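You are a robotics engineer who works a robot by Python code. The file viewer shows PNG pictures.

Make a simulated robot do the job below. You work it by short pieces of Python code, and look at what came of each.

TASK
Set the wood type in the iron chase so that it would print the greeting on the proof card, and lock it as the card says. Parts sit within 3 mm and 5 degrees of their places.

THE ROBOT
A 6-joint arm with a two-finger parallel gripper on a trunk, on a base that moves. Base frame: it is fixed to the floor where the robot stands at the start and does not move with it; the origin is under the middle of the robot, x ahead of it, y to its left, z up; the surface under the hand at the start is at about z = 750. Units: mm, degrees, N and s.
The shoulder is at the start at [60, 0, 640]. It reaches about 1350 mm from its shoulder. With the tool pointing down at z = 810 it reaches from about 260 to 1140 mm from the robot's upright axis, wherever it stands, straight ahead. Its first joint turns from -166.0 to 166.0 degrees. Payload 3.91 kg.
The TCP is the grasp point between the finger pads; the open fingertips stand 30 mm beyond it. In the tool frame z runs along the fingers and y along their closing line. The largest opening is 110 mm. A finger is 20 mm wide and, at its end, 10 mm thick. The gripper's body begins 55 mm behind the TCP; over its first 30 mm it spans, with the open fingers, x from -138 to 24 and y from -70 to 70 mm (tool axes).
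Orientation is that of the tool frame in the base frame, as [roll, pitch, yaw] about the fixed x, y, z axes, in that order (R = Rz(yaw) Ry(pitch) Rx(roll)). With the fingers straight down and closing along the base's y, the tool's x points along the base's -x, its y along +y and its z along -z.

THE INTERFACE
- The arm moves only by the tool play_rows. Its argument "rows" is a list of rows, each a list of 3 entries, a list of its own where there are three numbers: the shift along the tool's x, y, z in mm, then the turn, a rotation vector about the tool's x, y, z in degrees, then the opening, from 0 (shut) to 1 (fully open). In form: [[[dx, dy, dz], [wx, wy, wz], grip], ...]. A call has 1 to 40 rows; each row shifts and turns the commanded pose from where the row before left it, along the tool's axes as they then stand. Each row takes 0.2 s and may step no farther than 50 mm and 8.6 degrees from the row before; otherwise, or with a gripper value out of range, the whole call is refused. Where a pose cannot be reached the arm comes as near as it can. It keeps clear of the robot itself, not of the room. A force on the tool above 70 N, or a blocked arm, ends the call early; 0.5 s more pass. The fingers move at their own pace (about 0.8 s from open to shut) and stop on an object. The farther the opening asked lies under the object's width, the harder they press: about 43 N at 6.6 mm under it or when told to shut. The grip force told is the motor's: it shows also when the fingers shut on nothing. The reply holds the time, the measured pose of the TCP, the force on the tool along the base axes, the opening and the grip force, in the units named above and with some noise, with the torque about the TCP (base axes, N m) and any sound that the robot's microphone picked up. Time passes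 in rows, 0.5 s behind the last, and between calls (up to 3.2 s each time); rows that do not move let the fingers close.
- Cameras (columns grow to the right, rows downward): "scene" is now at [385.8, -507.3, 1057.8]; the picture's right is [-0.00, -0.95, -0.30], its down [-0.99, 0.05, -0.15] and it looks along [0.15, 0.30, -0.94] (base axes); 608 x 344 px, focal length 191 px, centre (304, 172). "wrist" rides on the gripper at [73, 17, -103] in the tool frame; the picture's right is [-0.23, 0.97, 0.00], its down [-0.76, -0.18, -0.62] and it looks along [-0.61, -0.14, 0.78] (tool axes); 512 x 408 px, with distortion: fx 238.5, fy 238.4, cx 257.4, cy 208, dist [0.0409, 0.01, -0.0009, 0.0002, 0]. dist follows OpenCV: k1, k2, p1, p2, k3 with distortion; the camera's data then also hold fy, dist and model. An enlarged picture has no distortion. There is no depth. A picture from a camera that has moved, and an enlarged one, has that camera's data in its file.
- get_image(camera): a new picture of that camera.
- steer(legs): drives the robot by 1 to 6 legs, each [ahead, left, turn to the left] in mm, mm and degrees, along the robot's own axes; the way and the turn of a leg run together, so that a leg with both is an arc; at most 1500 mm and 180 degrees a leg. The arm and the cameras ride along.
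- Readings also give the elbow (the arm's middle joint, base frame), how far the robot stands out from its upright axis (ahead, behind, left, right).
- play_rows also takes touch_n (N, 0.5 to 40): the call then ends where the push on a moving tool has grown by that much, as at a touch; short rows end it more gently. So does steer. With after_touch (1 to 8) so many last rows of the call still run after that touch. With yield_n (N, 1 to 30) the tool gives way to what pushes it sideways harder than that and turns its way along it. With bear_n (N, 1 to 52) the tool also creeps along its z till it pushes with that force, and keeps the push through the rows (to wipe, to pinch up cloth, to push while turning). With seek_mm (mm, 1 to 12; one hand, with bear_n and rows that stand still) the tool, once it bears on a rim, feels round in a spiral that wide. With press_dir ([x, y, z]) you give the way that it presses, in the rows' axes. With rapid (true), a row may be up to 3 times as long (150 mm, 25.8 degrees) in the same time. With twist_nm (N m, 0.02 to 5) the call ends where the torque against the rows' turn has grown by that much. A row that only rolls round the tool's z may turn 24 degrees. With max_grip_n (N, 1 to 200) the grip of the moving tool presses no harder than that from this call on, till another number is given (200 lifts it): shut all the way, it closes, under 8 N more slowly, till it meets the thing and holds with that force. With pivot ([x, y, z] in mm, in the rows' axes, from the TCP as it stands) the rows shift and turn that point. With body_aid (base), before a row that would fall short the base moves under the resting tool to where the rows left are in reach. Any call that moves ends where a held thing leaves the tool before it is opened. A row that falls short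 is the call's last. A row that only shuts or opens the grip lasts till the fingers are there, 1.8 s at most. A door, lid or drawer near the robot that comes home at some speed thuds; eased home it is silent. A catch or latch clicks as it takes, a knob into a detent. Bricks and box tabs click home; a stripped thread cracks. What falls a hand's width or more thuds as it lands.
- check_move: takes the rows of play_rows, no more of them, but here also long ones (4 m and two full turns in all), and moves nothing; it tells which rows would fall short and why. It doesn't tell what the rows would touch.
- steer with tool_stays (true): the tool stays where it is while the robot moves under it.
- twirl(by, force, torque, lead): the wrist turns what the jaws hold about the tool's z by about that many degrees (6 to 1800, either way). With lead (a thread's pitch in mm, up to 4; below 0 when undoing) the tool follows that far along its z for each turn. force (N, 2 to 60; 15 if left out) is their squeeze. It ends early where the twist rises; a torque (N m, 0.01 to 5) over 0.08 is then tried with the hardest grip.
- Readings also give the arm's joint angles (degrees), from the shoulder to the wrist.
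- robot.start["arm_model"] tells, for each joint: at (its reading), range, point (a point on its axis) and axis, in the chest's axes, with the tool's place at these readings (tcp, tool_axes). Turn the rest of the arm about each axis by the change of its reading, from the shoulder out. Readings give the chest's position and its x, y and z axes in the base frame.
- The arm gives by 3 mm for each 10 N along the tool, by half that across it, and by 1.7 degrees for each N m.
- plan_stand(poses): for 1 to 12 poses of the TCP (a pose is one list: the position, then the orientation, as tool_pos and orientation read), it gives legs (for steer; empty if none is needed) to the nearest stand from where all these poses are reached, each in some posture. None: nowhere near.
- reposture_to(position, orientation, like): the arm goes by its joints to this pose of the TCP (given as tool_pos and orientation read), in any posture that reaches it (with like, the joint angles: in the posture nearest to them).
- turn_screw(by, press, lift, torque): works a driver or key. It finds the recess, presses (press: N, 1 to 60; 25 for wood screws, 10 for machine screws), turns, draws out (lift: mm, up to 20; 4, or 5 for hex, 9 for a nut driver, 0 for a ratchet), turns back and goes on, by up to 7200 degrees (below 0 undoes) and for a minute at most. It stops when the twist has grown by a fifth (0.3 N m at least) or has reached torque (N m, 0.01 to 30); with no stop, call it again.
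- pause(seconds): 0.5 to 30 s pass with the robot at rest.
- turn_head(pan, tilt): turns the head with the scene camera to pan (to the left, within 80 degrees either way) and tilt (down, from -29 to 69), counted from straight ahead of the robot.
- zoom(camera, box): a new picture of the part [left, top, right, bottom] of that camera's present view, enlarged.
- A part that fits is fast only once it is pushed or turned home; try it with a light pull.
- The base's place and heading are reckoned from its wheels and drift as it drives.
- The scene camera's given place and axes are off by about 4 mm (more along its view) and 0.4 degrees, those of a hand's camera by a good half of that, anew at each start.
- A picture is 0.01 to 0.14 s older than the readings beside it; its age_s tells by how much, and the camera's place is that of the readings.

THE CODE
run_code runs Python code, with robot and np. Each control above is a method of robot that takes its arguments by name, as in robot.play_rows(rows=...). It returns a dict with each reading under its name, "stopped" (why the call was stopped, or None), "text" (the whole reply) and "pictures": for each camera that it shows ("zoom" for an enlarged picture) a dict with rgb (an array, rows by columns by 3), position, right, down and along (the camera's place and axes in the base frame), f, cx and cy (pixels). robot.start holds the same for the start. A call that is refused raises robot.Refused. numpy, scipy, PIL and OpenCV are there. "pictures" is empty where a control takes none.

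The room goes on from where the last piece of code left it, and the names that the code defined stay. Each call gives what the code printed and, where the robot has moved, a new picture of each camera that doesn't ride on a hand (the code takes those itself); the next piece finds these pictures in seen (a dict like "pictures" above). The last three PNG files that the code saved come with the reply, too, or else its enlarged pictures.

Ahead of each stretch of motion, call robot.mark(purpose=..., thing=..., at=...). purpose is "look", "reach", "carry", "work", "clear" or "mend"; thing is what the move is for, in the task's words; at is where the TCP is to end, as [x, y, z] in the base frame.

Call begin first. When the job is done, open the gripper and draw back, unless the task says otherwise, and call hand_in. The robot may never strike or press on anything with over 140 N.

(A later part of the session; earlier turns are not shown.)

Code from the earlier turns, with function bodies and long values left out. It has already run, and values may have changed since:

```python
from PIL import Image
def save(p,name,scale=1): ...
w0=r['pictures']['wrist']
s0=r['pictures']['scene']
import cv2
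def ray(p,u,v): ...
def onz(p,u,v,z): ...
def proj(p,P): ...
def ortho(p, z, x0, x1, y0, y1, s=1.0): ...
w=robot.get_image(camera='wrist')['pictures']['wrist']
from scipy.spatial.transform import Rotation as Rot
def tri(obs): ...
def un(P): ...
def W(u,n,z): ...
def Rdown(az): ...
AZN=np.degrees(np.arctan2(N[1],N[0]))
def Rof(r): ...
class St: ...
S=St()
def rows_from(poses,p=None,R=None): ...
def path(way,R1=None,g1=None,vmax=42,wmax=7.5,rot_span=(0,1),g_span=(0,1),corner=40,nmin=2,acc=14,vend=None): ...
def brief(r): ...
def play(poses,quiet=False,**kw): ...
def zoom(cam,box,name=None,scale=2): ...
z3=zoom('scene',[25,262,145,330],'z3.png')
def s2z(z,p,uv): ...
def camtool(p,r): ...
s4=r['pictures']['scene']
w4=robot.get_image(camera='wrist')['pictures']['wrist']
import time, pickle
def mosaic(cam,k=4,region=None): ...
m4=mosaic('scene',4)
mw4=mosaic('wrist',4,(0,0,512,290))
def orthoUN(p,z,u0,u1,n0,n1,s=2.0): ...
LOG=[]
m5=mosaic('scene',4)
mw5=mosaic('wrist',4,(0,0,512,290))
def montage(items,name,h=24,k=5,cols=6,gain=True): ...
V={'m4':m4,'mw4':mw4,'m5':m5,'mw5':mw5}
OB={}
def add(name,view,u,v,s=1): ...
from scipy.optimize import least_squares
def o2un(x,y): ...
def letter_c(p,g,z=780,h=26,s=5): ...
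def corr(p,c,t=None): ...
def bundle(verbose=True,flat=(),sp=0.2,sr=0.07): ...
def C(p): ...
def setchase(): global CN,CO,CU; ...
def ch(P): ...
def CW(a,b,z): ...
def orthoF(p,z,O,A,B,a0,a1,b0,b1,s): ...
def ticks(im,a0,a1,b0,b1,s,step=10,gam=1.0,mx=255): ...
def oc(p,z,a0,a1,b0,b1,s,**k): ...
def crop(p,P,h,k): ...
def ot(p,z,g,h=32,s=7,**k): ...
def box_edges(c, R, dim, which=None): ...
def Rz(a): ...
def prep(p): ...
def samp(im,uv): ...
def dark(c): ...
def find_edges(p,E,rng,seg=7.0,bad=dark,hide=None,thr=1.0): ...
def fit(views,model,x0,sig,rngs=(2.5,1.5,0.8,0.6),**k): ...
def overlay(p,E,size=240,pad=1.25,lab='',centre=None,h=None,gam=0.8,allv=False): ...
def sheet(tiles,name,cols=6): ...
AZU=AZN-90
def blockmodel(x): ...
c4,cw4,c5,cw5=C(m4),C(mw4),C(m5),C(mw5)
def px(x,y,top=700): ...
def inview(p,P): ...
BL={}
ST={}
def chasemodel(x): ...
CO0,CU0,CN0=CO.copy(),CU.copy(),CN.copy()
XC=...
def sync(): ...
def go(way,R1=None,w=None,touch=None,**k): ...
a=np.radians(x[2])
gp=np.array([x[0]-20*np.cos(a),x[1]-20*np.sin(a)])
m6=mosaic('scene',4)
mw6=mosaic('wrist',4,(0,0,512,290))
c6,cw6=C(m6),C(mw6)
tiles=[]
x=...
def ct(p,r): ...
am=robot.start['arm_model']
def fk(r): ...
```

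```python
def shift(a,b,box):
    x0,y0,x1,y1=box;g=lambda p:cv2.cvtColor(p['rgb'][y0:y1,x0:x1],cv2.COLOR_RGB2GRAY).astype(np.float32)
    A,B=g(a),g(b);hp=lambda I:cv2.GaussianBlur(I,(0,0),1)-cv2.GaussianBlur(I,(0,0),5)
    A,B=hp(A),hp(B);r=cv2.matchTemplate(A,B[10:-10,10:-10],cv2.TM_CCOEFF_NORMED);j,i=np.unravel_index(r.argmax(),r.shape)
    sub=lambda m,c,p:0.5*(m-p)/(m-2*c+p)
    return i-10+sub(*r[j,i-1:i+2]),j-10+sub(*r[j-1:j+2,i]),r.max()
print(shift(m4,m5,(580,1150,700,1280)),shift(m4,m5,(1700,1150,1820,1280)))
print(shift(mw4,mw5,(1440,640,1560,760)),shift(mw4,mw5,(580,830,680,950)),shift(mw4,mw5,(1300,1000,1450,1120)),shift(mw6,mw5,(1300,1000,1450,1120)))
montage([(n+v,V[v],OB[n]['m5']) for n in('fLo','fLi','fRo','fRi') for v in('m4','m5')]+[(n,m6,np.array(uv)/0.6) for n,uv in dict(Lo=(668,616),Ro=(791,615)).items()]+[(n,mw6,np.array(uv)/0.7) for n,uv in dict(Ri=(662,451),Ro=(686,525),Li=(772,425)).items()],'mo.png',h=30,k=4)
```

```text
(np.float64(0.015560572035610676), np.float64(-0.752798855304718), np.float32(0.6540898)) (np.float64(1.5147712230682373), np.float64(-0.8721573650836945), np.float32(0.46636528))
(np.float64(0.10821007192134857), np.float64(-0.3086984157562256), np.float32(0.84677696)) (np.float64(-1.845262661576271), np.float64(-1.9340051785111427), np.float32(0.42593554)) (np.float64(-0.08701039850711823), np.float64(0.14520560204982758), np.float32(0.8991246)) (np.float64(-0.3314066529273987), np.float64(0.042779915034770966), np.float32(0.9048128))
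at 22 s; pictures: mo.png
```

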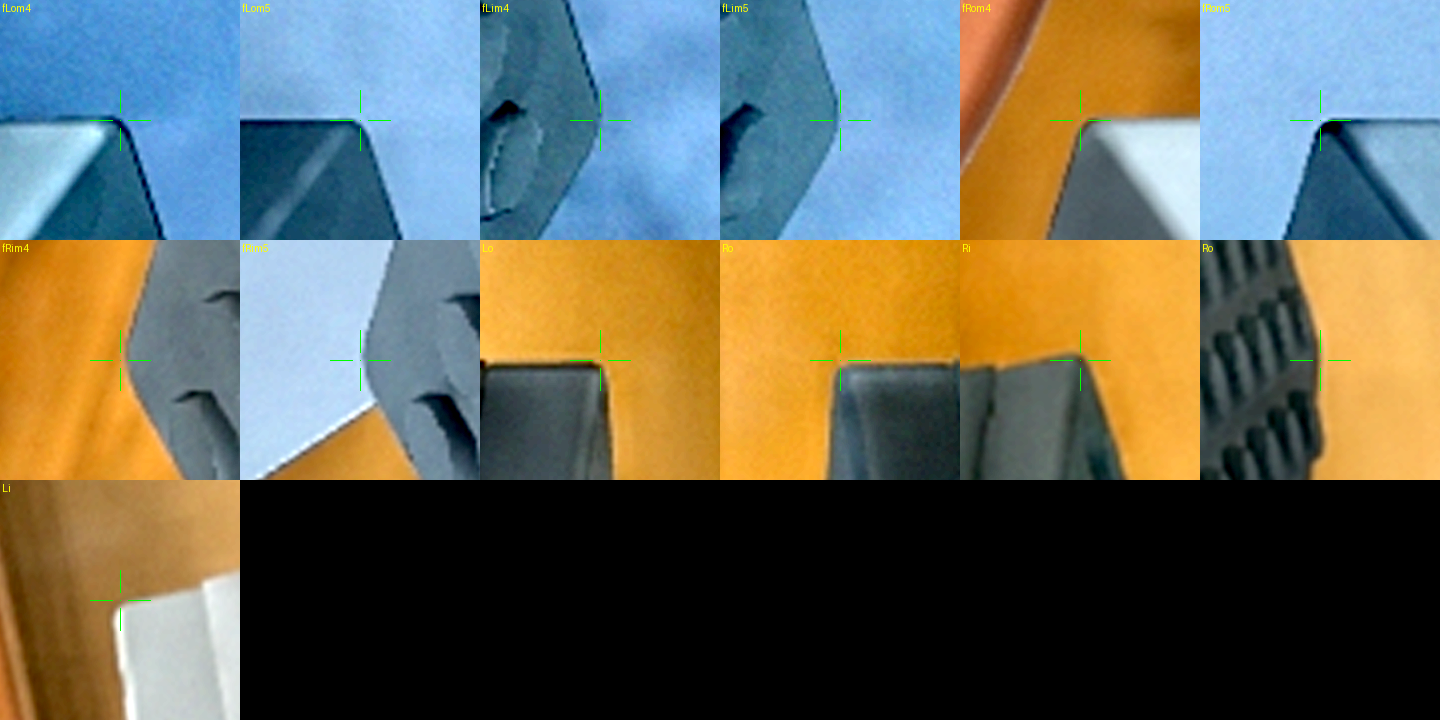

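```python
def camA(p): return Rot.from_matrix(np.stack([p['right'],p['down'],p['along']],1))
RIG0={'scene':(np.array([-74.4,0.2,-36.3]),m5['tR'].inv()*camA(m5)),'wrist':(np.array([73.,17,-103]),mw6['tR'].inv()*camA(mw6))}
def rigcam(p,tp,tR,c=None):
    t0,R0=RIG0[p['cam']];c=RIG[p['cam']] if c is None else c
    A=(tR*R0*Rot.from_rotvec(c[3:],degrees=True)).as_matrix()
    prep(p);q=dict(p);q['position']=tp+tR.apply(t0+c[:3]);q['right'],q['down'],q['along']=A.T
    return q
def rig_from(pc,p):
    t0,R0=RIG0[p['cam']]
    return np.r_[p['tR'].inv().apply(pc['position']-p['tp'])-t0,(R0.inv()*p['tR'].inv()*camA(pc)).as_rotvec(degrees=True)]
RIG={'scene':rig_from(c5,m5),'wrist':rig_from(cw5,mw5)};print(RIG)
FP=[] # finger points: view, (sx,sy), opening, uv
for n,s in dict(fLo=(-1,1),fLi=(1,1),fRo=(-1,-1),fRi=(1,-1)).items():
    for v,uv in OB[n].items(): FP.append((V[v],s,110.0,uv))
FP+=[(m6,(-1,1),22.2,np.array([668,616])/.6+np.array([7,4])/4),(m6,(-1,-1),22.2,np.array([791,615])/.6+np.array([-5,3])/4),(mw6,(1,-1),22.2,np.array([662,451])/.7+np.array([2,-8])/4),(mw6,(1,1),22.2,np.array([772,425])/.7+np.array([-7,4])/4)]
STA={'4':dict(v=[m4,mw4],d=np.zeros(6)),'5':dict(v=[m5,mw5],d=np.zeros(6)),'6':dict(v=[m6,mw6],d=np.r_[W(-1.5,-4.5,2),0,0,0])}
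def stpose(s,d=None):
    d=s['d'] if d is None else d;p=s['v'][0]
    return p['tp']+d[:3],Rot.from_rotvec(d[3:],degrees=True)*p['tR']
def stcams(s): tp,tR=stpose(s); return [rigcam(p,tp,tR) for p in s['v']]
PAR=dict(zf=752.3,l=34.3,h=20.0,sl=217.0,sw=7.7,sh=12.0,fa=9.6,fb=0.3)
WID={k[0]:v[3] for k,v in BL.items()};WID.update(D=26.0,S=32.8,Y=27.3,H=26.4,P=20.6)
POS={k:np.array(v[:3]) for k,v in {**BL,**ST}.items()}
def objE(k,pos=None,par=None,wid=None):
    par=par or PAR;wid=wid or WID;x=POS[k] if pos is None else pos
    dim=[par['sl'],par['sw'],par['sh']] if k[0]=='s' else [wid[k[0]],par['l'],par['h']]
    return box_edges(W(x[0],x[1],par['zf']+dim[2]/2),Rz(AZU+x[2]),dim)
UNIT=box_edges(np.zeros(3),np.eye(3),[1,1,1])
def seg_hits_box(o,P,c,Rm,half):
    a=(o-c)@Rm;b=(P-c)@Rm;d=b-a;d=np.where(np.abs(d)<1e-9,1e-9,d)
    t1=(-half-a)/d;t2=(half-a)/d;lo=np.minimum(t1,t2).max(1);hi=np.maximum(t1,t2).min(1)
    return (lo<hi)&(hi>0)&(lo<0.999)
def handboxes(tp,tR,w):
    Rm=tR.as_matrix();B=[]
    for s in(-1,1):
        B.append((tp+Rm@[0,s*(w/2+5.5),15],Rm,np.array([11,6.5,16.])));B.append((tp+Rm@[0,s*(w/2+9),-25],Rm,np.array([14,10,27.])))
    B.append((tp+Rm@[0,0,-85],Rm,np.array([26,80,31.])))
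    return B
def hider(B): return lambda p,P: np.any([seg_hits_box(p['position'],P,*b) for b in B],0) if B else np.zeros(len(P),bool)
def objbox(k,m=0.5):
    x=POS[k];dim=np.array([PAR['sl'],PAR['sw'],PAR['sh']] if k[0]=='s' else [WID[k[0]],PAR['l'],PAR['h']+2.5])
    return (W(x[0],x[1],PAR['zf']+dim[2]/2),Rz(AZU+x[2]),dim/2+m)
STA['4']['w']=110;STA['5']['w']=110;STA['6']['w']=22.2
def collect(rng):
    O=[]
    for sn,s in STA.items():
        tp,tR=stpose(s);HB=handboxes(tp,tR,s['w'])
        for vi,p in enumerate(stcams(s)):
            for k in list(s.get('objs',POS))+['chase']:
                if k=='chase':
                    if not s.get('chase',sn in'45'): continue
                    L=find_edges(p,chasemodel(XC),rng,bad=None,hide=hider(HB),thr=0.5)
                else:
                    c=W(POS[k][0],POS[k][1],765)
                    if (c-p['position'])@p['along']<10 or (k[0]!='s' and not inview(p,c)): continue
                    B=HB+[objbox(j) for j in s.get('objs',POS) if j!=k and (np.hypot(*(POS[j]-POS[k])[:2])<90 or 's' in(j[0],k[0]))]
                    L=find_edges(p,objE(k),rng,bad=None if k[0]=='s' else dark,hide=hider(B))
                if L: O.append(dict(sn=sn,vi=vi,k=k,i=np.array([l[0] for l in L]),t=np.array([l[1] for l in L]),uv=np.array([l[2] for l in L]),n=np.array([l[3] for l in L]),w=np.array([l[4]/np.hypot(0.6,0.15/l[5]) for l in L])))
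    for o in O:
        if o['k']!='chase': o['s']=np.array([UNIT[i][0]+t*(UNIT[i][1]-UNIT[i][0]) for i,t in zip(o['i'],o['t'])])
    return O
def bundle2(O,fs=1.5,sp=2.0,sr=0.15):
    global XC
    sn=list(STA);ks=list(POS);ws=list(WID);ps=list(PAR)
    x0=np.r_[RIG['scene'],RIG['wrist'],np.ravel([STA[s]['d'] for s in sn]),np.ravel([POS[k] for k in ks]),[WID[k] for k in ws],[PAR[k] for k in ps],XC]
    cuts=np.cumsum([6,6,6*len(sn),3*len(ks),len(ws),len(ps)])
    def unp(x):
        a,b,d,po,wi,pa,xc=np.split(x,cuts);return {'scene':a,'wrist':b},dict(zip(sn,d.reshape(-1,6))),dict(zip(ks,po.reshape(-1,3))),dict(zip(ws,wi)),dict(zip(ps,pa)),xc
    I=Rot.identity()
    def res(x):
        rg,D,po,wi,pa,xc=unp(x);cams={}
        for s in sn:
            tp,tR=stpose(STA[s],D[s])
            for vi,p in enumerate(STA[s]['v']): cams[s,vi]=rigcam(p,tp,tR,rg[p['cam']])
        E=chasemodel(xc);EA=np.array([e[0] for e in E]);EB=np.array([e[1] for e in E]);out=[]
        for o in O:
            k=o['k']
            if k=='chase': P=EA[o['i']]+o['t'][:,None]*(EB-EA)[o['i']]
            else:
                q=po[k];dim=np.array([pa['sl'],pa['sw'],pa['sh']] if k[0]=='s' else [wi[k[0]],pa['l'],pa['h']]);a=np.radians(AZU+q[2]);c,s_=np.cos(a),np.sin(a)
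                P=(o['s']*dim)@np.array([[c,s_,0],[-s_,c,0],[0,0,1]])+W(q[0],q[1],pa['zf']+dim[2]/2)
            out.append(np.sum((proj(cams[o['sn'],o['vi']],P)-o['uv'])*o['n'],1)*o['w'])
        e=np.concatenate(out);e=np.sign(e)*fs*np.sqrt(np.log1p((e/fs)**2))
        pr=[]
        for p,(sx,sy),w,uv in FP: pr+=list((proj(rigcam(p,np.zeros(3),I,rg[p['cam']]),[sx*pa['fa'],sy*(w/2+pa['fb']),30])[0]-uv)/1.0)
        pr+=list(rg['scene']/[4,4,5,.5,.5,.5])+list(rg['wrist']/[3,3,3,.4,.4,.4])
        for s in sn: pr+=list(D[s]/[sp,sp,sp,sr,sr,sr])
        return np.r_[e,pr,(x-x0)[cuts[2]:]/5]
    sol=least_squares(res,x0,x_scale='jac',max_nfev=12)
    rg,D,po,wi,pa,XC=unp(sol.x);RIG.update(rg);POS.update(po);WID.update(wi);PAR.update(pa)
    for s in sn: STA[s]['d']=D[s]
    ne=sum(len(o['i']) for o in O);print('edges',ne,'med',np.median(np.abs(sol.fun[:ne])),'finger res',sol.fun[ne:ne+2*len(FP)].round(1))
    return sol
t=time.time()
for rng in(3,2,1.2,0.7):
    O=collect(rng);sol=bundle2(O,fs=max(1.5,rng*2));print(RIG,{s:np.r_[un(STA[s]['d'][:3]),STA[s]['d'][3:]] for s in STA},time.time()-t)
print({k:round(float(v),2) for k,v in PAR.items()},{k:round(float(v),2) for k,v in WID.items()},XC)
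print(np.sqrt(np.diag(np.linalg.inv(sol.jac.T@sol.jac)))[:30])
```

```text
{'scene': array([-4.07, -1.89, -0.76, -0.18,  0.07,  0.24]), 'wrist': array([-1.82, -0.48,  4.04, -0.06, -0.24, -0.15])}
edges 1607 med 1.1631217772982927 finger res [ 3.9 -0.  -0.6 -1.6  3.3  2.1 -0.1  3.3  7.7 -0.4  1.7 -4.3  5.9  1.4  3.7 -4.  -6.6 -1.4 -5.7 -0.8  3.2 -1.6  1.9  1. ]
{'scene': array([-4.22,  0.  , -1.03, -0.03,  0.54,  0.06]), 'wrist': array([-1.51, -1.32,  2.75,  0.06, -0.04, -0.48])} {'4': array([ 0.18,  0.8 , -0.52,  0.32, -0.36,  0.02]), '5': array([ 1.85, -0.47,  1.51,  0.1 , -0.18, -0.05]), '6': array([ 0.41, -3.21, -0.69,  0.36, -0.1 , -0.07])} 17.6232647895813
edges 1717 med 0.8532348483447538 finger res [ 4.2  0.1 -0.6 -1.3  3.6  2.2  0.1  3.5  7.7 -0.4  1.8 -4.4  5.9  1.4  3.9 -4.2 -6.7 -1.4 -5.3 -0.8  3.3 -1.7  2.4  0.9]
{'scene': array([-4.36,  0.02, -1.06, -0.06,  0.54,  0.06]), 'wrist': array([-1.45, -1.48,  2.59,  0.08,  0.02, -0.5 ])} {'4': array([-0.49,  1.08, -0.64,  0.28, -0.34,  0.05]), '5': array([ 1.66, -0.12,  1.25,  0.04, -0.13,  0.07]), '6': array([-0.07, -2.35, -0.63,  0.39, -0.01, -0.15])} 39.11156225204468
edges 1565 med 0.6161768829991667 finger res [ 4.1  0.1 -0.8 -1.3  3.6  2.1 -0.1  3.5  7.5 -0.4  1.5 -4.2  5.7  1.4  3.5 -4.1 -7.  -1.4 -5.6 -0.8  3.1 -1.6  2.3  1. ]
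{'scene': array([-4.36, -0.07, -1.07, -0.05,  0.51,  0.08]), 'wrist': array([-1.53, -1.58,  2.58,  0.12,  0.05, -0.49])} {'4': array([-0.68,  1.02, -0.57,  0.23, -0.36,  0.04]), '5': array([ 1.7 ,  0.26,  1.2 ,  0.06, -0.18,  0.13]), '6': array([-0.41, -2.11, -0.63,  0.35,  0.04, -0.17])} 56.41896629333496
edges 1313 med 0.4210306098785077 finger res [ 4.   0.  -1.  -1.3  3.5  2.  -0.4  3.5  7.4 -0.4  1.3 -4.2  5.7  1.4  3.4 -4.1 -7.2 -1.4 -5.8 -0.8  3.  -1.6  2.1  1. ]
{'scene': array([-4.37, -0.14, -1.06, -0.06,  0.49,  0.08]), 'wrist': array([-1.56, -1.6 ,  2.51,  0.14,  0.07, -0.48])} {'4': array([-0.78,  1.19, -0.57,  0.22, -0.35,  0.04]), '5': array([ 1.77,  0.42,  1.24,  0.03, -0.22,  0.12]), '6': array([-0.62, -2.01, -0.67,  0.32,  0.08, -0.16])} 75.64939069747925
{'zf': 751.19, 'l': 34.36, 'h': 20.34, 'sl': 218.73, 'sw': 7.56, 'sh': 12.72, 'fa': 9.52, 'fb': 0.65} {'D': 29.3, 'Y': 27.05, 'P': 20.44, 'E': 18.87, 'T': 21.33, 'H': 29.07, 'N': 26.91, 'A': 28.54, 'B': 22.42, 'S': 32.72, 'I': 14.35, 'F': 17.75, 'R': 24.08} [  0.38   0.69   0.41 764.09   7.24 248.09 129.76 218.06  94.71   6.66  33.8   43.03]
[0.17 0.13 0.16 0.08 0.06 0.05 0.23 0.15 0.24 0.08 0.05 0.06 0.8  0.81 1.12 0.08 0.06 0.08 1.   1.   1.11 0.08 0.07 0.08 0.82 0.82 1.11 0.07 0.08
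 0.08]
at 22 s; pictures: none, as the robot has not moved
```

```python
for s in STA.values(): s['hd']=np.zeros(6)
FP=[f for f in FP if f[0] is not m4]
FP+=[(m4,s,110.0,OB[n]['m5']+np.array(d)) for (n,s,d) in[('fLo',(-1,1),(0.2,-0.7)),('fLi',(1,1),(0.3,-0.7)),('fRo',(-1,-1),(1.2,-0.5)),('fRi',(1,-1),(1.2,-0.5))]]
def stcams(s):
    tp,tR=stpose(s); return [rigcam(p,tp,tR,RIG[p['cam']]+(s['hd'] if p['cam']=='scene' else 0)) for p in s['v']]
def bundle2(O,fs=1.5,sp=2.0,sr=0.15,hs=(1,1,1,.4,.4,.4),freef=False):
    global XC
    sn=list(STA);ks=list(POS);ws=list(WID);ps=list(PAR)
    x0=np.r_[RIG['scene'],RIG['wrist'],np.ravel([np.r_[STA[s]['d'],STA[s]['hd']] for s in sn]),np.ravel([POS[k] for k in ks]),[WID[k] for k in ws],[PAR[k] for k in ps],XC]
    cuts=np.cumsum([6,6,12*len(sn),3*len(ks),len(ws),len(ps)])
    def unp(x):
        a,b,d,po,wi,pa,xc=np.split(x,cuts);return {'scene':a,'wrist':b},dict(zip(sn,d.reshape(-1,12))),dict(zip(ks,po.reshape(-1,3))),dict(zip(ws,wi)),dict(zip(ps,pa)),xc
    I=Rot.identity();stn={id(p):s for s in sn for p in STA[s]['v']}
    def res(x):
        rg,D,po,wi,pa,xc=unp(x);cams={}
        cc=lambda p,s: rg[p['cam']]+(D[s][6:] if p['cam']=='scene' else 0)
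        for s in sn:
            tp,tR=stpose(STA[s],D[s][:6])
            for vi,p in enumerate(STA[s]['v']): cams[s,vi]=rigcam(p,tp,tR,cc(p,s))
        E=chasemodel(xc);EA=np.array([e[0] for e in E]);EB=np.array([e[1] for e in E]);out=[]
        for o in O:
            k=o['k']
            if k=='chase': P=EA[o['i']]+o['t'][:,None]*(EB-EA)[o['i']]
            else:
                q=po[k];dim=np.array([pa['sl'],pa['sw'],pa['sh']] if k[0]=='s' else [wi[k[0]],pa['l'],pa['h']]);a=np.radians(AZU+q[2]);c,s_=np.cos(a),np.sin(a)
                P=(o['s']*dim)@np.array([[c,s_,0],[-s_,c,0],[0,0,1]])+W(q[0],q[1],pa['zf']+dim[2]/2)
            out.append(np.sum((proj(cams[o['sn'],o['vi']],P)-o['uv'])*o['n'],1)*o['w'])
        e=np.concatenate(out);e=np.sign(e)*fs*np.sqrt(np.log1p((e/fs)**2))
        pr=[];loc={}
        for p,(sx,sy),w,uv in FP:
            if id(p) not in loc: loc[id(p)]=rigcam(p,np.zeros(3),I,cc(p,stn[id(p)]))
            pr+=list((proj(loc[id(p)],[sx*pa['fa'],sy*(w/2+pa['fb']),30])[0]-uv)/1.0)
        pr+=list(rg['scene']/[4,4,5,.5,.5,.5])+list(rg['wrist']/[3,3,3,.4,.4,.4])
        for s in sn: pr+=list(D[s]/np.r_[sp,sp,sp,sr,sr,sr,hs])
        return np.r_[e,pr,(x-x0)[cuts[2]:]/5]
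    sol=least_squares(res,x0,x_scale='jac',max_nfev=10)
    rg,D,po,wi,pa,XC=unp(sol.x);RIG.update(rg);POS.update(po);WID.update(wi);PAR.update(pa)
    for s in sn: STA[s]['d']=D[s][:6];STA[s]['hd']=D[s][6:]
    ne=sum(len(o['i']) for o in O);print('edges',ne,'med',np.median(np.abs(sol.fun[:ne])),'finger res',sol.fun[ne:ne+2*len(FP)].round(1))
    return sol
def showstate():
    print(RIG)
    for s in STA: print(s,un(STA[s]['d'][:3]),STA[s]['d'][3:],'head',STA[s]['hd'])
    print({k:round(float(v),2) for k,v in PAR.items()},{k:round(float(v),2) for k,v in WID.items()},XC)
def reset():
    global XC
    RIG.update({'scene':rig_from(c5,m5),'wrist':rig_from(cw5,mw5)})
    PAR.update(zf=752.3,l=34.3,h=20.0,sl=218.0,sw=7.7,sh=12.0);WID.update({k[0]:v[3] for k,v in BL.items()});WID.update(D=26.0,S=32.8,Y=27.3,H=26.4,P=20.6)
    POS.update({k:np.array(v[:3]) for k,v in {**BL,**ST}.items()});XC=np.array([-0.01,0.05,0.02,764.24,7.41,245.78,128.71,216.58,93.99,6.81,33.39,42.57])
reset()
# start every stop from the poses that fitted the models
def set_from(s,pc,pw):
    t0,R0=RIG0['wrist'];c=RIG['wrist'];tR=camA(pw)*(R0*Rot.from_rotvec(c[3:],degrees=True)).inv();tp=pw['position']-tR.apply(t0+c[:3]);p=s['v'][0]
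    s['d']=np.r_[tp-p['tp'],(tR*p['tR'].inv()).as_rotvec(degrees=True)]
    s['hd']=rig_from(pc,dict(cam='scene',tp=tp,tR=tR))-RIG['scene']
def pnp(p,pts):
    def f(c): return np.r_[np.concatenate([proj(corr(p,c),P)[0]-uv for P,uv in pts]),c/[5,5,5,1,1,1]]
    s=least_squares(f,np.zeros(6));print('pnp',s.x,s.fun[:-6].round(1));return corr(p,s.x)
def corner(k,sx,sy,sz):
    x=POS[k];dim=np.array([PAR['sl'],PAR['sw'],PAR['sh']] if k[0]=='s' else [WID[k[0]],PAR['l'],PAR['h']])
    return W(x[0],x[1],PAR['zf']+dim[2]/2)+Rz(AZU+x[2])@(dim/2*[sx,sy,sz])
e6=pnp(c6,[(corner(*a),np.array(b)/.6) for a,b in[(('s3',-1,-1,1),(711,186)),(('s3',1,1,1),(736,771)),(('s2',-1,1,1),(1018,131)),(('s1',1,-1,-1),(1158,502)),(('Y2',1,1,1),(1110,639)),(('Y2',-1,-1,1),(1011,712)),(('R',1,-1,1),(522,366)),(('B',-1,-1,1),(1375,549))]])
ew6=pnp(cw6,[(corner(*a),np.array(b)/.7) for a,b in[(('Y2',1,-1,1),(98,183)),(('Y2',-1,1,1),(297,304)),(('s1',1,1,1),(240,470)),(('s3',-1,1,1),(769,615)),(('R',-1,1,1),(832,422)),(('A1',1,1,1),(306,735))]])
set_from(STA['4'],c4,cw4);set_from(STA['5'],c5,cw5);set_from(STA['6'],e6,ew6);showstate()
for rng in(1.5,1.0,0.7,0.6):
    O=collect(rng);sol=bundle2(O,fs=max(1.5,rng*2))
showstate()
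```

```text
pnp [-4.7  -2.14  0.19  0.39 -0.   -0.09] [-0.8 -0.8 -1.4  0.8  0.3  0.4 -0.7 -2.7  2.9  0.  -2.9 -0.3  1.6  1.3  0.2  1. ]
pnp [ 0.82 -1.44  1.1  -0.39  0.57  0.31] [-0.3 -1.2  1.8 -1.8 -2.   0.8  2.9 -1.3 -3.7  3.   2.5  1.2]
{'scene': array([-4.07, -1.89, -0.76, -0.18,  0.07,  0.24]), 'wrist': array([-1.82, -0.48,  4.04, -0.06, -0.24, -0.15])}
4 [-2.05 -2.    1.02] [ 0.09 -0.11  0.14] head [-2.03 -0.54  1.24  0.05  0.11  0.02]
5 [-0. -0.  0.] [-0. -0. -0.] head [ 0.  0.  0. -0.  0. -0.]
6 [ 2.8  -1.96  1.44] [ 0.71 -0.03  0.16] head [-2.87  3.12  1.42 -0.07  0.49  0.29]
{'zf': 752.3, 'l': 34.3, 'h': 20.0, 'sl': 218.0, 'sw': 7.7, 'sh': 12.0, 'fa': 9.52, 'fb': 0.65} {'D': 26.0, 'Y': 27.3, 'P': 20.6, 'E': 18.35, 'T': 21.46, 'H': 26.4, 'N': 29.25, 'A': 28.62, 'B': 22.3, 'S': 32.8, 'I': 13.29, 'F': 17.59, 'R': 23.21} [ -0.01   0.05   0.02 764.24   7.41 245.78 128.71 216.58  93.99   6.81  33.39  42.57]
edges 1699 med 0.47067541473605645 finger res [ 0.1 -1.3  0.1 -2.7  0.7 -0.4  0.   1.3 -0.1 -0.6 -0.5 -0.1 -1.   1.   0.1  0.1  0.1 -0.1  1.5  0.5  0.3  0.4  0.6  1.5 -0.4  0.1  0.1  1.5 -0.
 -1.1 -0.7  1. ]
edges 1630 med 0.39027045353347717 finger res [ 0.1 -0.9 -0.  -2.7  0.6 -0.1 -0.1  1.4  0.2 -0.4 -0.7 -0.3 -0.7  1.  -0.  -0.1 -0.3 -0.5  0.7  0.3  0.3  0.3  0.5  1.5 -0.3  0.   0.2  1.3  0.1
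 -1.1 -0.5  0.9]
edges 1513 med 0.3302056831663166 finger res [-0.  -0.9 -0.5 -2.8  0.5 -0.1 -0.6  1.4  0.3 -0.5 -0.7 -0.5 -0.6  1.   0.1 -0.2 -0.5 -0.6  0.3  0.4  0.1  0.2  0.3  1.5 -0.5 -0.  -0.1  1.3  0.2
 -1.2 -0.5  0.8]
edges 1480 med 0.3011390216794304 finger res [-0.1 -0.9 -0.5 -2.9  0.5 -0.1 -0.6  1.3  0.2 -0.5 -0.6 -0.4 -0.7  1.   0.1 -0.1 -0.5 -0.4  0.5  0.5  0.1  0.2  0.3  1.4 -0.5 -0.2 -0.1  1.3  0.2
 -1.2 -0.4  0.9]
{'scene': array([-4.69, -1.14, -1.16, -0.16,  0.08,  0.18]), 'wrist': array([-1.28, -1.14,  3.61, -0.11, -0.04, -0.07])}
4 [-1.61 -0.32 -1.4 ] [ 0.11 -0.1   0.09] head [ 0.22 -0.5  -0.08  0.06  0.05  0.09]
5 [2.15 1.62 1.19] [-0.19 -0.    0.04] head [-0.21 -0.61  0.13 -0.16  0.01  0.03]
6 [-0.2  -1.44  0.21] [ 0.03 -0.03 -0.1 ] head [-0.3   1.03 -0.1   0.   -0.01  0.01]
{'zf': 754.07, 'l': 34.0, 'h': 20.01, 'sl': 216.3, 'sw': 7.48, 'sh': 12.34, 'fa': 9.54, 'fb': 0.69} {'D': 27.05, 'Y': 26.93, 'P': 20.09, 'E': 18.25, 'T': 21.1, 'H': 25.99, 'N': 29.13, 'A': 28.3, 'B': 22.35, 'S': 32.46, 'I': 13.28, 'F': 17.51, 'R': 23.56} [  1.83   2.44   0.07 765.3    7.33 246.57 129.09 216.98  94.24   6.6   33.52  42.72]
at 22 s; pictures: none, as the robot has not moved
```

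```python
def setchase2():
    global CO,CU,CN,AZC,ZT,ZC
    CO=CO0+XC[0]*CU0+XC[1]*CN0;CU=Rz(XC[2])@CU0;CN=Rz(XC[2])@CN0;AZC=np.degrees(np.arctan2(CN[1],CN[0]));ZT=XC[3];ZC=XC[3]-XC[4]
setchase2();print(CO,AZC,ZT,ZC,{k:POS[k] for k in('s1','s2','s3')})
def setpose(tp,tR): S.p=np.array(tp,float);S.R=tR; S.off=(S.p-np.array(S.last['tool_pos']),tR*Rof(S.last).inv())
def resync():
    S.p=np.array(S.last['tool_pos'])+S.off[0];S.R=S.off[1]*Rof(S.last)
def go(way,R1=None,w=None,touch=None,pre=None,post=None,**k):
    kw={a:k.pop(a) for a in list(k) if a in('max_grip_n','after_touch','yield_n','bear_n','quiet')}
    if touch: kw['touch_n']=touch
    p0,R0,g0=S.p.copy(),S.R,S.g;r0=S.last
    if pre is not None: S.g=pre/110
    ps=path(way,R1,None if w is None else w/110,**k);S.g=g0
    if pre is not None: ps=[(p0,R0,pre/110)]+ps
    if post is not None: ps=ps+[ps[-1],(ps[-1][0],ps[-1][1],post/110)]
    r=play(ps,**kw)
    e=np.array(r['tool_pos'])+S.off[0]-ps[-1][0];er=(S.off[1]*Rof(r)*ps[-1][1].inv()).as_rotvec(degrees=True)
    LOG.append(dict(p0=p0,R0=R0,p1=ps[-1][0],R1=ps[-1][1],r0=r0,r=r,e=e,er=er,n=len(ps)))
    if r['stopped']: resync()
    print('  rows',len(ps),'err(u,n,z)',un(e),'rot',er)
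    return r
setpose(*stpose(STA['6']));print(un(S.p),S.R.as_euler('xyz',degrees=True))
def stripgrip(k,depth,off=20):
    x=POS[k];a=np.radians(x[2]);return W(x[0]-off*np.cos(a),x[1]-off*np.sin(a),PAR['zf']+PAR['sh']-depth+30),Rdown(AZN+90+x[2])
P,R1=stripgrip('s3',8);print(un(P))
robot.mark(purpose='reach',thing='first brown strip',at=list(P))
r=go([P+[0,0,25],P],R1,w=18,rot_span=(0,0.7),vmax=25)
za=zoom('scene',[228,200,380,286],'z1.png');zb=zoom('wrist',[192,110,320,212],'z2.png')
print(ct(za,r),ct(zb,r))
```

```text
[698.86  -1.67 764.2 ] -68.00829028424515 765.3008899630606 757.9725707577318 {'s1': array([-260.48,  561.73,   -1.  ]), 's2': array([-146.64,  466.13,   -1.12]), 's3': array([-132.37,  411.96,    2.58])}
[-152.11  411.32  848.21] [-179.91    0.04 -149.1 ]
[-152.35  411.06  788.41]
t 23.7 pos [ 327.2 -292.5  786.9] un [-151.17  412.02  786.9 ] ori [179.8, 0.2, -149.5] F [-0.1, -1.0, -0.2] w 18.5 gf 0.1 stop None
   ! joints allow a turn about the tool's z of: [250.0, -90.0]
  rows 4 err(u,n,z) [ 0.97 -0.47 -1.3 ] rot [ 0.3  -0.1  -0.24]
[-74.75  -0.07 -36.74] [  71.72   17.29 -104.29]
at 24 s; pictures: scene, z1.png, z2.png
```

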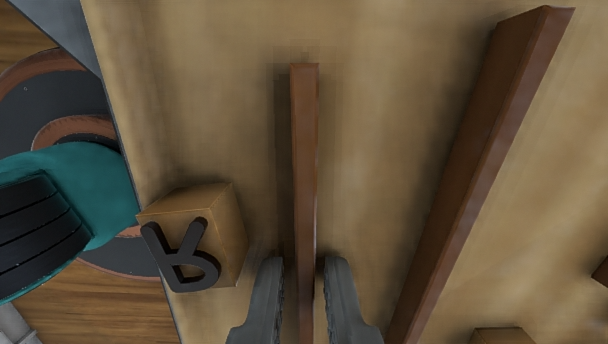

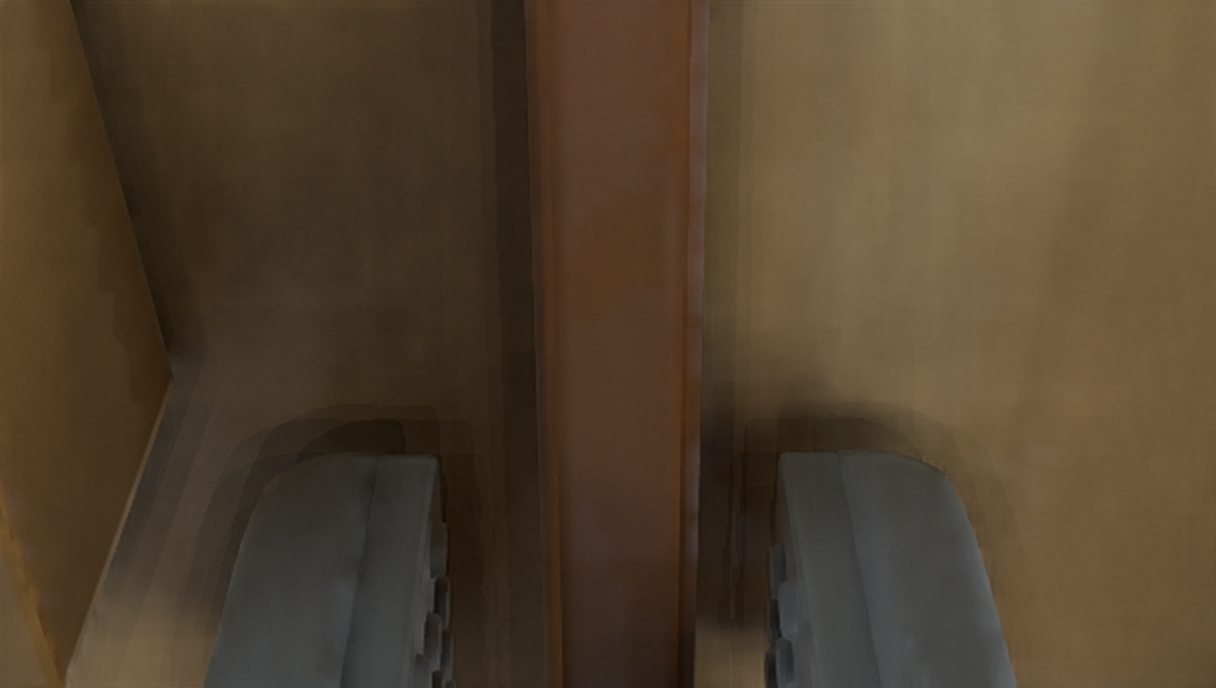

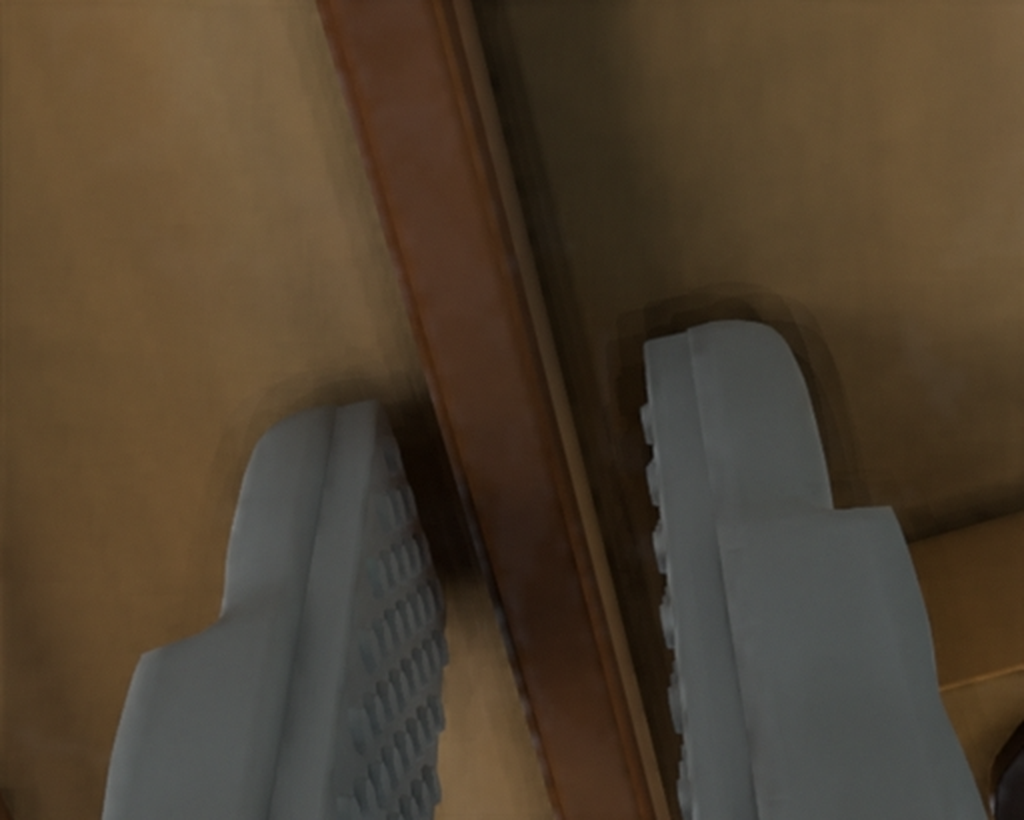

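```python
def snap(sreg=None,wreg=(0,0,512,290),k=4):
    return [mosaic('scene',k,sreg),mosaic('wrist',k,wreg)]
def stripdim(): return np.array([PAR['sl'],PAR['sw'],PAR['sh']])
def dimof(k): return stripdim() if k[0]=='s' else np.array([WID[k[0]],PAR['l'],PAR['h']])
HD=STA['6']['hd'].copy()
def cams_at(views,tp,tR,hd): return [rigcam(p,tp,tR,RIG[p['cam']]+(hd if p['cam']=='scene' else 0)) for p in views]
def coarse(cams,items,span=6,step=0.5,zs=(0,)):
    """items: (edges,hide); finds the shift of the world (u,n,z) that lays the edges best on the pictures"""
    g=np.arange(-span,span+.01,step);sh=np.array([W(a,b,c) for a in g for b in g for c in zs]);sc=np.zeros(len(sh))
    for p in cams:
        im=prep(p);Ps=[];Ns=[]
        for E,hide in items:
            for a,b,n1,n2,_ in E:
                v=p['position']-(a+b)/2
                if max(v@n1,v@n2)<0: continue
                t=np.linspace(.1,.9,int(np.clip(np.linalg.norm(b-a)/4,3,14)));P=a+t[:,None]*(b-a)
                P=P[~hide(p,P)&((P-p['position'])@p['along']>15)]
                if len(P)<2: continue
                uv=proj(p,P);d=uv[-1]-uv[0];L=np.linalg.norm(d)
                if L<2: continue
                Ps.append(P);Ns.append(np.tile([-d[1]/L,d[0]/L],(len(P),1)))
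        if not Ps: continue
        P=np.vstack(Ps);Nn=np.vstack(Ns)
        uv=proj(p,(P[None]+sh[:,None]).reshape(-1,3)).reshape(len(sh),len(P),2)
        A=samp(im,uv+2.5*Nn);B=samp(im,uv-2.5*Nn);ok=(A.sum(-1)>3)&(B.sum(-1)>3)
        sc+=(np.minimum(np.linalg.norm(A-B,axis=-1),14)*ok).sum(1)
    j=int(np.argmax(sc));return sh[j],(sc[j]-np.median(sc))/sc.std()
def solve(views,tp0,tR0,w,objs,rngs=(1.5,1.0,0.6,0.5),sp=2.0,sr=0.25,hs=(.7,1.2,.7,.12,.12,.12),do_coarse=True,span=6,hd0=None):
    """objs: dicts with name, f(x,tp,tR)->edges, x0, sig, bad, box(x,tp,tR)->list of occluders, held"""
    hd0=HD.copy() if hd0 is None else hd0
    x0=np.r_[np.zeros(6),hd0,np.concatenate([o['x0'] for o in objs]) if objs else []];sig=np.r_[sp,sp,sp,sr,sr,sr,hs,np.concatenate([o['sig'] for o in objs])];fr=sig>0;x=x0.copy()
    cut=np.cumsum([12]+[len(o['x0']) for o in objs])[:-1]
    def unp(x):
        parts=np.split(x,cut);return tp0+x[:3],Rot.from_rotvec(x[3:6],degrees=True)*tR0,x[6:12],parts[1:]
    def scene(x):
        tp,tR,hd,xs=unp(x);bx=[o['box'](q,tp,tR) for o,q in zip(objs,xs)];HB=handboxes(tp,tR,w)
        return cams_at(views,tp,tR,hd),[(o['f'](q,tp,tR),hider(HB+[b for j,B in enumerate(bx) if j!=i for b in B]+(bx[i] if o.get('selfhide') else []))) for i,(o,q) in enumerate(zip(objs,xs))]
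    if do_coarse:
        cams,it=scene(x);sh,q=coarse(cams,[i for i,o in zip(it,objs) if not o.get('held') and o.get('anchor',True)],span,0.75,zs=(-2,-1,0,1,2));x[:3]-=sh;print('  coarse',un(-sh),round(q,1))
    for rng in rngs:
        cams,it=scene(x);O=[]
        for vi,p in enumerate(cams):
            for oi,(E,hide) in enumerate(it):
                if not objs[oi].get('use',True): continue
                L=find_edges(p,E,rng*objs[oi].get('rk',1),bad=objs[oi]['bad'],hide=hide,thr=objs[oi].get('thr',1.0),seg=objs[oi].get('seg',7))
                if L: O.append(dict(vi=vi,oi=oi,i=np.array([l[0] for l in L]),t=np.array([l[1] for l in L]),uv=np.array([l[2] for l in L]),n=np.array([l[3] for l in L]),w=np.array([l[4]/np.hypot(0.6,0.15/l[5]) for l in L])))
        fs=max(1.2,rng*2)
        def res(y,raw=False):
            xx=x.copy();xx[fr]=y;tp,tR,hd,xs=unp(xx);cams=cams_at(views,tp,tR,hd);out=[];cache={}
            for o in O:
                oi=o['oi']
                if oi not in cache:
                    key=(xs[oi].tobytes(),xx[:6].tobytes() if objs[oi].get('held') else 0)
                    if objs[oi].get('_k')!=key:
                        E=objs[oi]['f'](xs[oi],tp,tR);objs[oi]['_k']=key;objs[oi]['_e']=(np.array([e[0] for e in E]),np.array([e[1] for e in E]))
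                    cache[oi]=objs[oi]['_e']
                A,B=cache[oi];P=A[o['i']]+o['t'][:,None]*(B-A)[o['i']]
                out.append(np.sum((proj(cams[o['vi']],P)-o['uv'])*o['n'],1)*o['w'])
            if raw: return out
            e=np.concatenate(out);return np.r_[np.sign(e)*fs*np.sqrt(np.log1p((e/fs)**2)),(y-x0[fr])/sig[fr]]
        for o in objs: o.pop('_k',None)
        sol=least_squares(res,x[fr],x_scale='jac',max_nfev=15);x[fr]=sol.x
    sd=np.zeros(len(x));sd[fr]=np.sqrt(np.diag(np.linalg.inv(sol.jac.T@sol.jac)))
    tp,tR,hd,xs=unp(x);cams,it=scene(x);raw=res(sol.x,True);sds=np.split(sd,cut)[1:]
    out=dict(tp=tp,tR=tR,hd=hd,cams=cams,views=views,X={o['name']:q for o,q in zip(objs,xs)},E={o['name']:i[0] for o,i in zip(objs,it)},sd=sd,w=w,O=O)
    print('  tool',un(tp),'shift',un(x[:3]),x[3:6],'sd',sd[:6],'\n  head',hd)
    for oi,o in enumerate(objs):
        s=' '.join('%s:%d/%.2f'%(views[q['vi']]['cam'][0],len(e),np.mean(np.abs(e)<1.5)) for q,e in zip(O,raw) if q['oi']==oi)
        if s: print('  ',o['name'],s,*(['x',xs[oi],'d',(xs[oi]-o['x0'])[np.array(o['sig'])>0],'sd',sds[oi][np.array(o['sig'])>0]] if np.any(o['sig']) and (o.get('held') or o.get('show')) else []))
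    return out
def o_tray(k,sig=0.25,show=False):
    d=dimof(k);top=np.array([0,0,0 if k[0]=='s' else 2.5])
    return dict(name=k,f=lambda x,tp,tR:objE(k,x),x0=POS[k].copy(),sig=np.array([sig,sig,sig*(0.3 if k[0]=='s' else 3)]),bad=None if k[0]=='s' else dark,show=show,
      box=lambda x,tp,tR:[(W(x[0],x[1],PAR['zf']+(d+top)[2]/2),Rz(AZU+x[2]),(d+top)/2+0.5)])
def o_chase(): return dict(name='chase',f=lambda x,tp,tR:chasemodel(XC),x0=np.zeros(0),sig=np.zeros(0),bad=None,thr=0.5,box=lambda x,tp,tR:[])
INTRAY=set(POS)
def near(P,rad=170): q=un(P);return [k for k in POS if k in INTRAY and np.hypot(*(POS[k][:2]-q[:2]))<rad+(110 if k[0]=='s' else 0)]
v7=snap()
t=time.time();L7=solve(v7,S.p,S.R,18.5,[o_tray(k,show=k=='s3') for k in near(S.p)],span=3);print(time.time()-t)
print('vs reading',un(L7['tp']-v7[0]['tp']),(L7['tR']*v7[0]['tR'].inv()).as_rotvec(degrees=True))
def cmp(L):
    return [un(c['position']-v['position']) for c,v in zip(L['cams'],L['views'])]
print('vs given cams',cmp(L7))
for s in STA: print(s,un(STA[s]['d'][:3]),cmp(dict(cams=stcams(STA[s]),views=STA[s]['v'])))
```

```text
coarse [-0.75 -0.75 -2.  ] 3.7
  tool [-153.06  410.56  786.38] shift [-0.71 -0.5  -2.03] [ 0.17  0.07 -0.15] sd [0.2  0.15 0.21 0.09 0.1  0.07] 
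  head [-0.43  1.    0.02  0.03  0.01  0.1 ]
   Y2 s:4/1.00 w:10/1.00
   R s:17/0.88 w:7/1.00
   s1 s:1/1.00 w:8/1.00
   s2 s:18/0.89 w:15/0.93
   s3 s:12/0.83 w:13/0.92 x [-132.32  411.7     2.57] d [ 0.05 -0.26 -0.01] sd [0.17 0.14 0.06]
3.9620537757873535
vs reading [-1.89 -1.47 -0.52] [-0.1   0.14 -0.02]
vs given cams [array([-6.76, -1.8 , -0.03]), array([-2.27, -0.12, -5.21])]
4 [-1.61 -0.32 -1.4 ] [array([0.93, 3.51, 0.44]), array([ 1.  ,  1.17, -5.45])]
5 [2.15 1.62 1.19] [array([3.49, 5.67, 2.88]), array([ 2.64,  0.7 , -2.12])]
6 [-0.2  -1.44  0.21] [array([-6.54, -1.78,  0.33]), array([-2.79, -1.06, -5.78])]
at 24 s; pictures: 209_zoom.png, 210_zoom.png, 211_zoom.png
```

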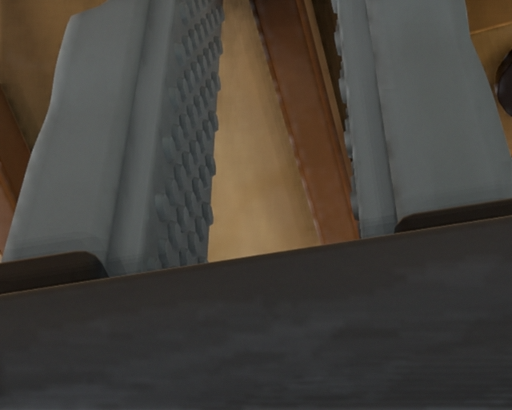

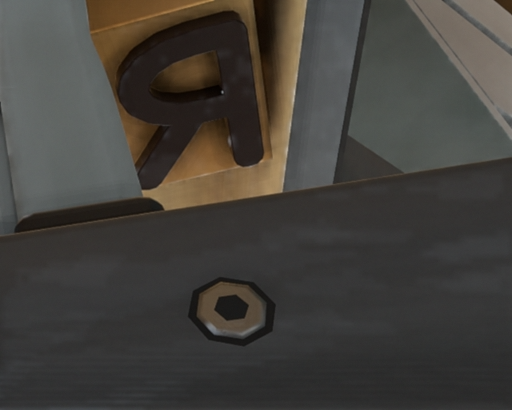

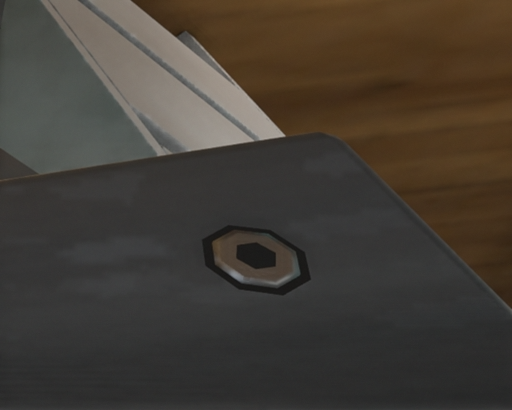

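```python
print([un(onz(z3,u/2,v/2,z)) for u,v,z in[(150,450,752),(0,615,752),(185,290,752)]])
print([un(onz(s0,u/2,v/2,752)) for u,v in[(228,30),(135,32)]])
setpose(L7['tp'],L7['tR']);HD=L7['hd'].copy()
def heldpose(k,L):
    x=L['X'][k];d=dimof(k);c=W(x[0],x[1],PAR['zf']+d[2]/2);Rk=Rot.from_euler('z',AZU+x[2],degrees=True)
    return L['tR'].inv().apply(c-L['tp']),L['tR'].inv()*Rk
hp,hR=heldpose('s3',L7);print(hp,hR.as_euler('xyz',degrees=True))
H=dict(k='s3',p=np.array([hp[0],0,hp[2]]),R=Rot.from_euler('x',180,degrees=True))
def tool_for(H,c,Rk):
    tR=Rk*H['R'].inv();return c-tR.apply(H['p']),tR
RC=Rot.from_euler('z',AZC-90,degrees=True)
P,R1=tool_for(H,CW(0,0,ZT+10+PAR['sh']/2),RC);print(un(P),R1.as_euler('xyz',degrees=True))
robot.mark(purpose='carry',thing='first brown strip',at=list(P-[0,0,10+XC[4]]))
r=play([(S.p,S.R,0)],max_grip_n=20)
```

```text
[array([-926.52,  268.03,  752.  ]), array([-992.2 ,  207.74,  752.  ]), array([-969.26,  321.18,  752.  ])]
[array([-933.25,  272.14,  752.  ]), array([-1138.05,    73.9 ,   752.  ])]
[20.78 -0.35 26.13] [-179.82    0.03   -0.14]
[-636.61  332.37  807.6 ] [-180.      0.   -158.01]
t 24.6 pos [ 327.5 -293.   787.4] un [-151.2   412.61  787.4 ] ori [179.7, 0.2, -149.5] F [0.1, 0.6, -0.9] w 6.8 gf 34.4 stop None
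   ! mean force: [0.18, -0.15, -0.05]
   ! joints allow a turn about the tool's z of: [250.0, -90.0]
at 25 s; pictures: scene
```

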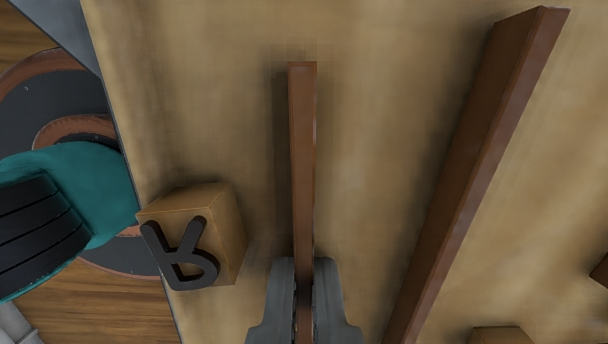

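```python
def carry(P,R1,zt=850,lift=45,**k):
    a=S.p.copy();d=P-a;d[2]=0;L=np.linalg.norm(d);d/=L
    return go([np.r_[a[:2],zt],np.r_[P[:2],zt],P],R1,corner=k.pop('corner',lift),rot_span=k.pop('rot_span',(0.1,0.85)),**k)
r=carry(P,R1,zt=850)
print(r['text'])
v8=snap()
def o_held(H,sig=(1.5,0.5,1.0,0.4,0.7,0.5)):
    k=H['k'];d=dimof(k);top=np.array([0,0,0 if k[0]=='s' else 2.5])
    def pose(x,tp,tR): return tp+tR.apply(x[:3]),(tR*Rot.from_rotvec(x[3:],degrees=True)*H['R']).as_matrix()
    def box(x,tp,tR): c,Rm=pose(x,tp,tR);return [(c+Rm@top/2,Rm,(d+top)/2+0.5)]
    return dict(name='held',held=True,f=lambda x,tp,tR:box_edges(*pose(x,tp,tR),d),x0=np.r_[H['p'],0,0,0],sig=np.array(sig,float),bad=None if k[0]=='s' else dark,box=box)
resync()
L8=solve(v8,S.p,S.R,7,[o_chase(),o_held(H)],hs=(.7,1.5,.7,.12,.12,.12))
def full(L,vi,name,scale=0.6,gam=0.7,reg=None):
    p=L['cams'][vi];im=((p['rgb']/255.)**gam*255).astype(np.uint8);o=np.zeros(2)
    if reg is not None: im=im[reg[1]:reg[3],reg[0]:reg[2]];o=np.array(reg[:2])
    im=np.ascontiguousarray(cv2.resize(im,None,fx=scale,fy=scale,interpolation=cv2.INTER_AREA if scale<1 else cv2.INTER_CUBIC))
    for k,E in L['E'].items():
        for a,b,n1,n2,_ in E:
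            v=p['position']-(a+b)/2
            if max(v@n1,v@n2)<0: continue
            t=np.linspace(0,1,max(2,int(np.linalg.norm(b-a)/1.5)));Pp=a+t[:,None]*(b-a);Pp=Pp[(Pp-p['position'])@p['along']>10]
            if len(Pp)==0: continue
            for x,y in np.round((proj(p,Pp)-o+0.5)*scale-0.5).astype(int):
                if 0<=x<im.shape[1]-1 and 0<=y<im.shape[0]: im[y,x:x+2]=(255,0,255) if k=='held' else (0,255,0)
    if name: Image.fromarray(im).save(name)
    return im
full(L8,0,'o1.png');full(L8,1,'o2.png',0.7)
print('vs reading',un(L8['tp']-v8[0]['tp']),(L8['tR']*v8[0]['tR'].inv()).as_rotvec(degrees=True),'vs given cams',cmp(L8))
```

```text
t 28.6 pos [716.    6.4 811.4] un [-634.87  331.12  811.4 ] ori [-179.9, 0.3, -157.6] F [-0.3, -1.1, 0.2] w 6.8 gf 33.8 stop None
   ! joints allow a turn about the tool's z of: [190.0, -150.0]
  rows 17 err(u,n,z) [-0.14 -2.72  3.28] rot [-0.08 -0.18  0.39]
clock: 28.6
tool_pos: [716.0, 6.4, 811.4]
orientation: [-179.9, 0.3, -157.6]
ft_force: [-0.3, -1.1, 0.2]
ft_torque: [0.0, -0.03, 0.04]
grip_width: 6.8
gripper_force: 33.8
joint angles: [-0.5, 9.0, 0.0, 107.0, 0.0, 63.6, -21.8]
elbow: [199.9, -0.4, 1217.6]
joints allow a turn about the tool's z of: [190.0, -150.0]
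robot x, y, heading: [-0.5, 0.5, 0.1]
stands out: [834.0, 305.0, 305.0, 305.0]
chest position: [62.9, -0.0, 639.7]
chest axes: [[1.0, 0.0001, -0.0037], [-0.0001, 1.0, 0.0], [0.0037, 0.0, 1.0]]
head pan, tilt: [0.0, 21.9]
  coarse [5.25 2.25 2.  ] 3.8
  tool [-632.17  331.8   812.88] shift [4.59 2.15 1.99] [-0.18  0.02  0.06] sd [0.57 0.28 0.12 0.14 0.1  0.05] 
  head [ 0.1   0.76 -0.57  0.01 -0.01  0.12]
   chase s:81/0.91 w:30/1.00
   held s:4/1.00 w:8/0.88 x [20.78  0.22 26.    0.11  0.15  0.04] d [-0.01  0.22 -0.13  0.11  0.15  0.04] sd [0.64 0.09 0.83 0.35 0.66 0.11]
vs reading [2.7  0.68 1.48] [-0.28  0.16  0.04] vs given cams [array([-3.12,  0.76,  2.98]), array([ 1.17,  1.81, -2.78])]
at 29 s; pictures: scene, o1.png, o2.png
```

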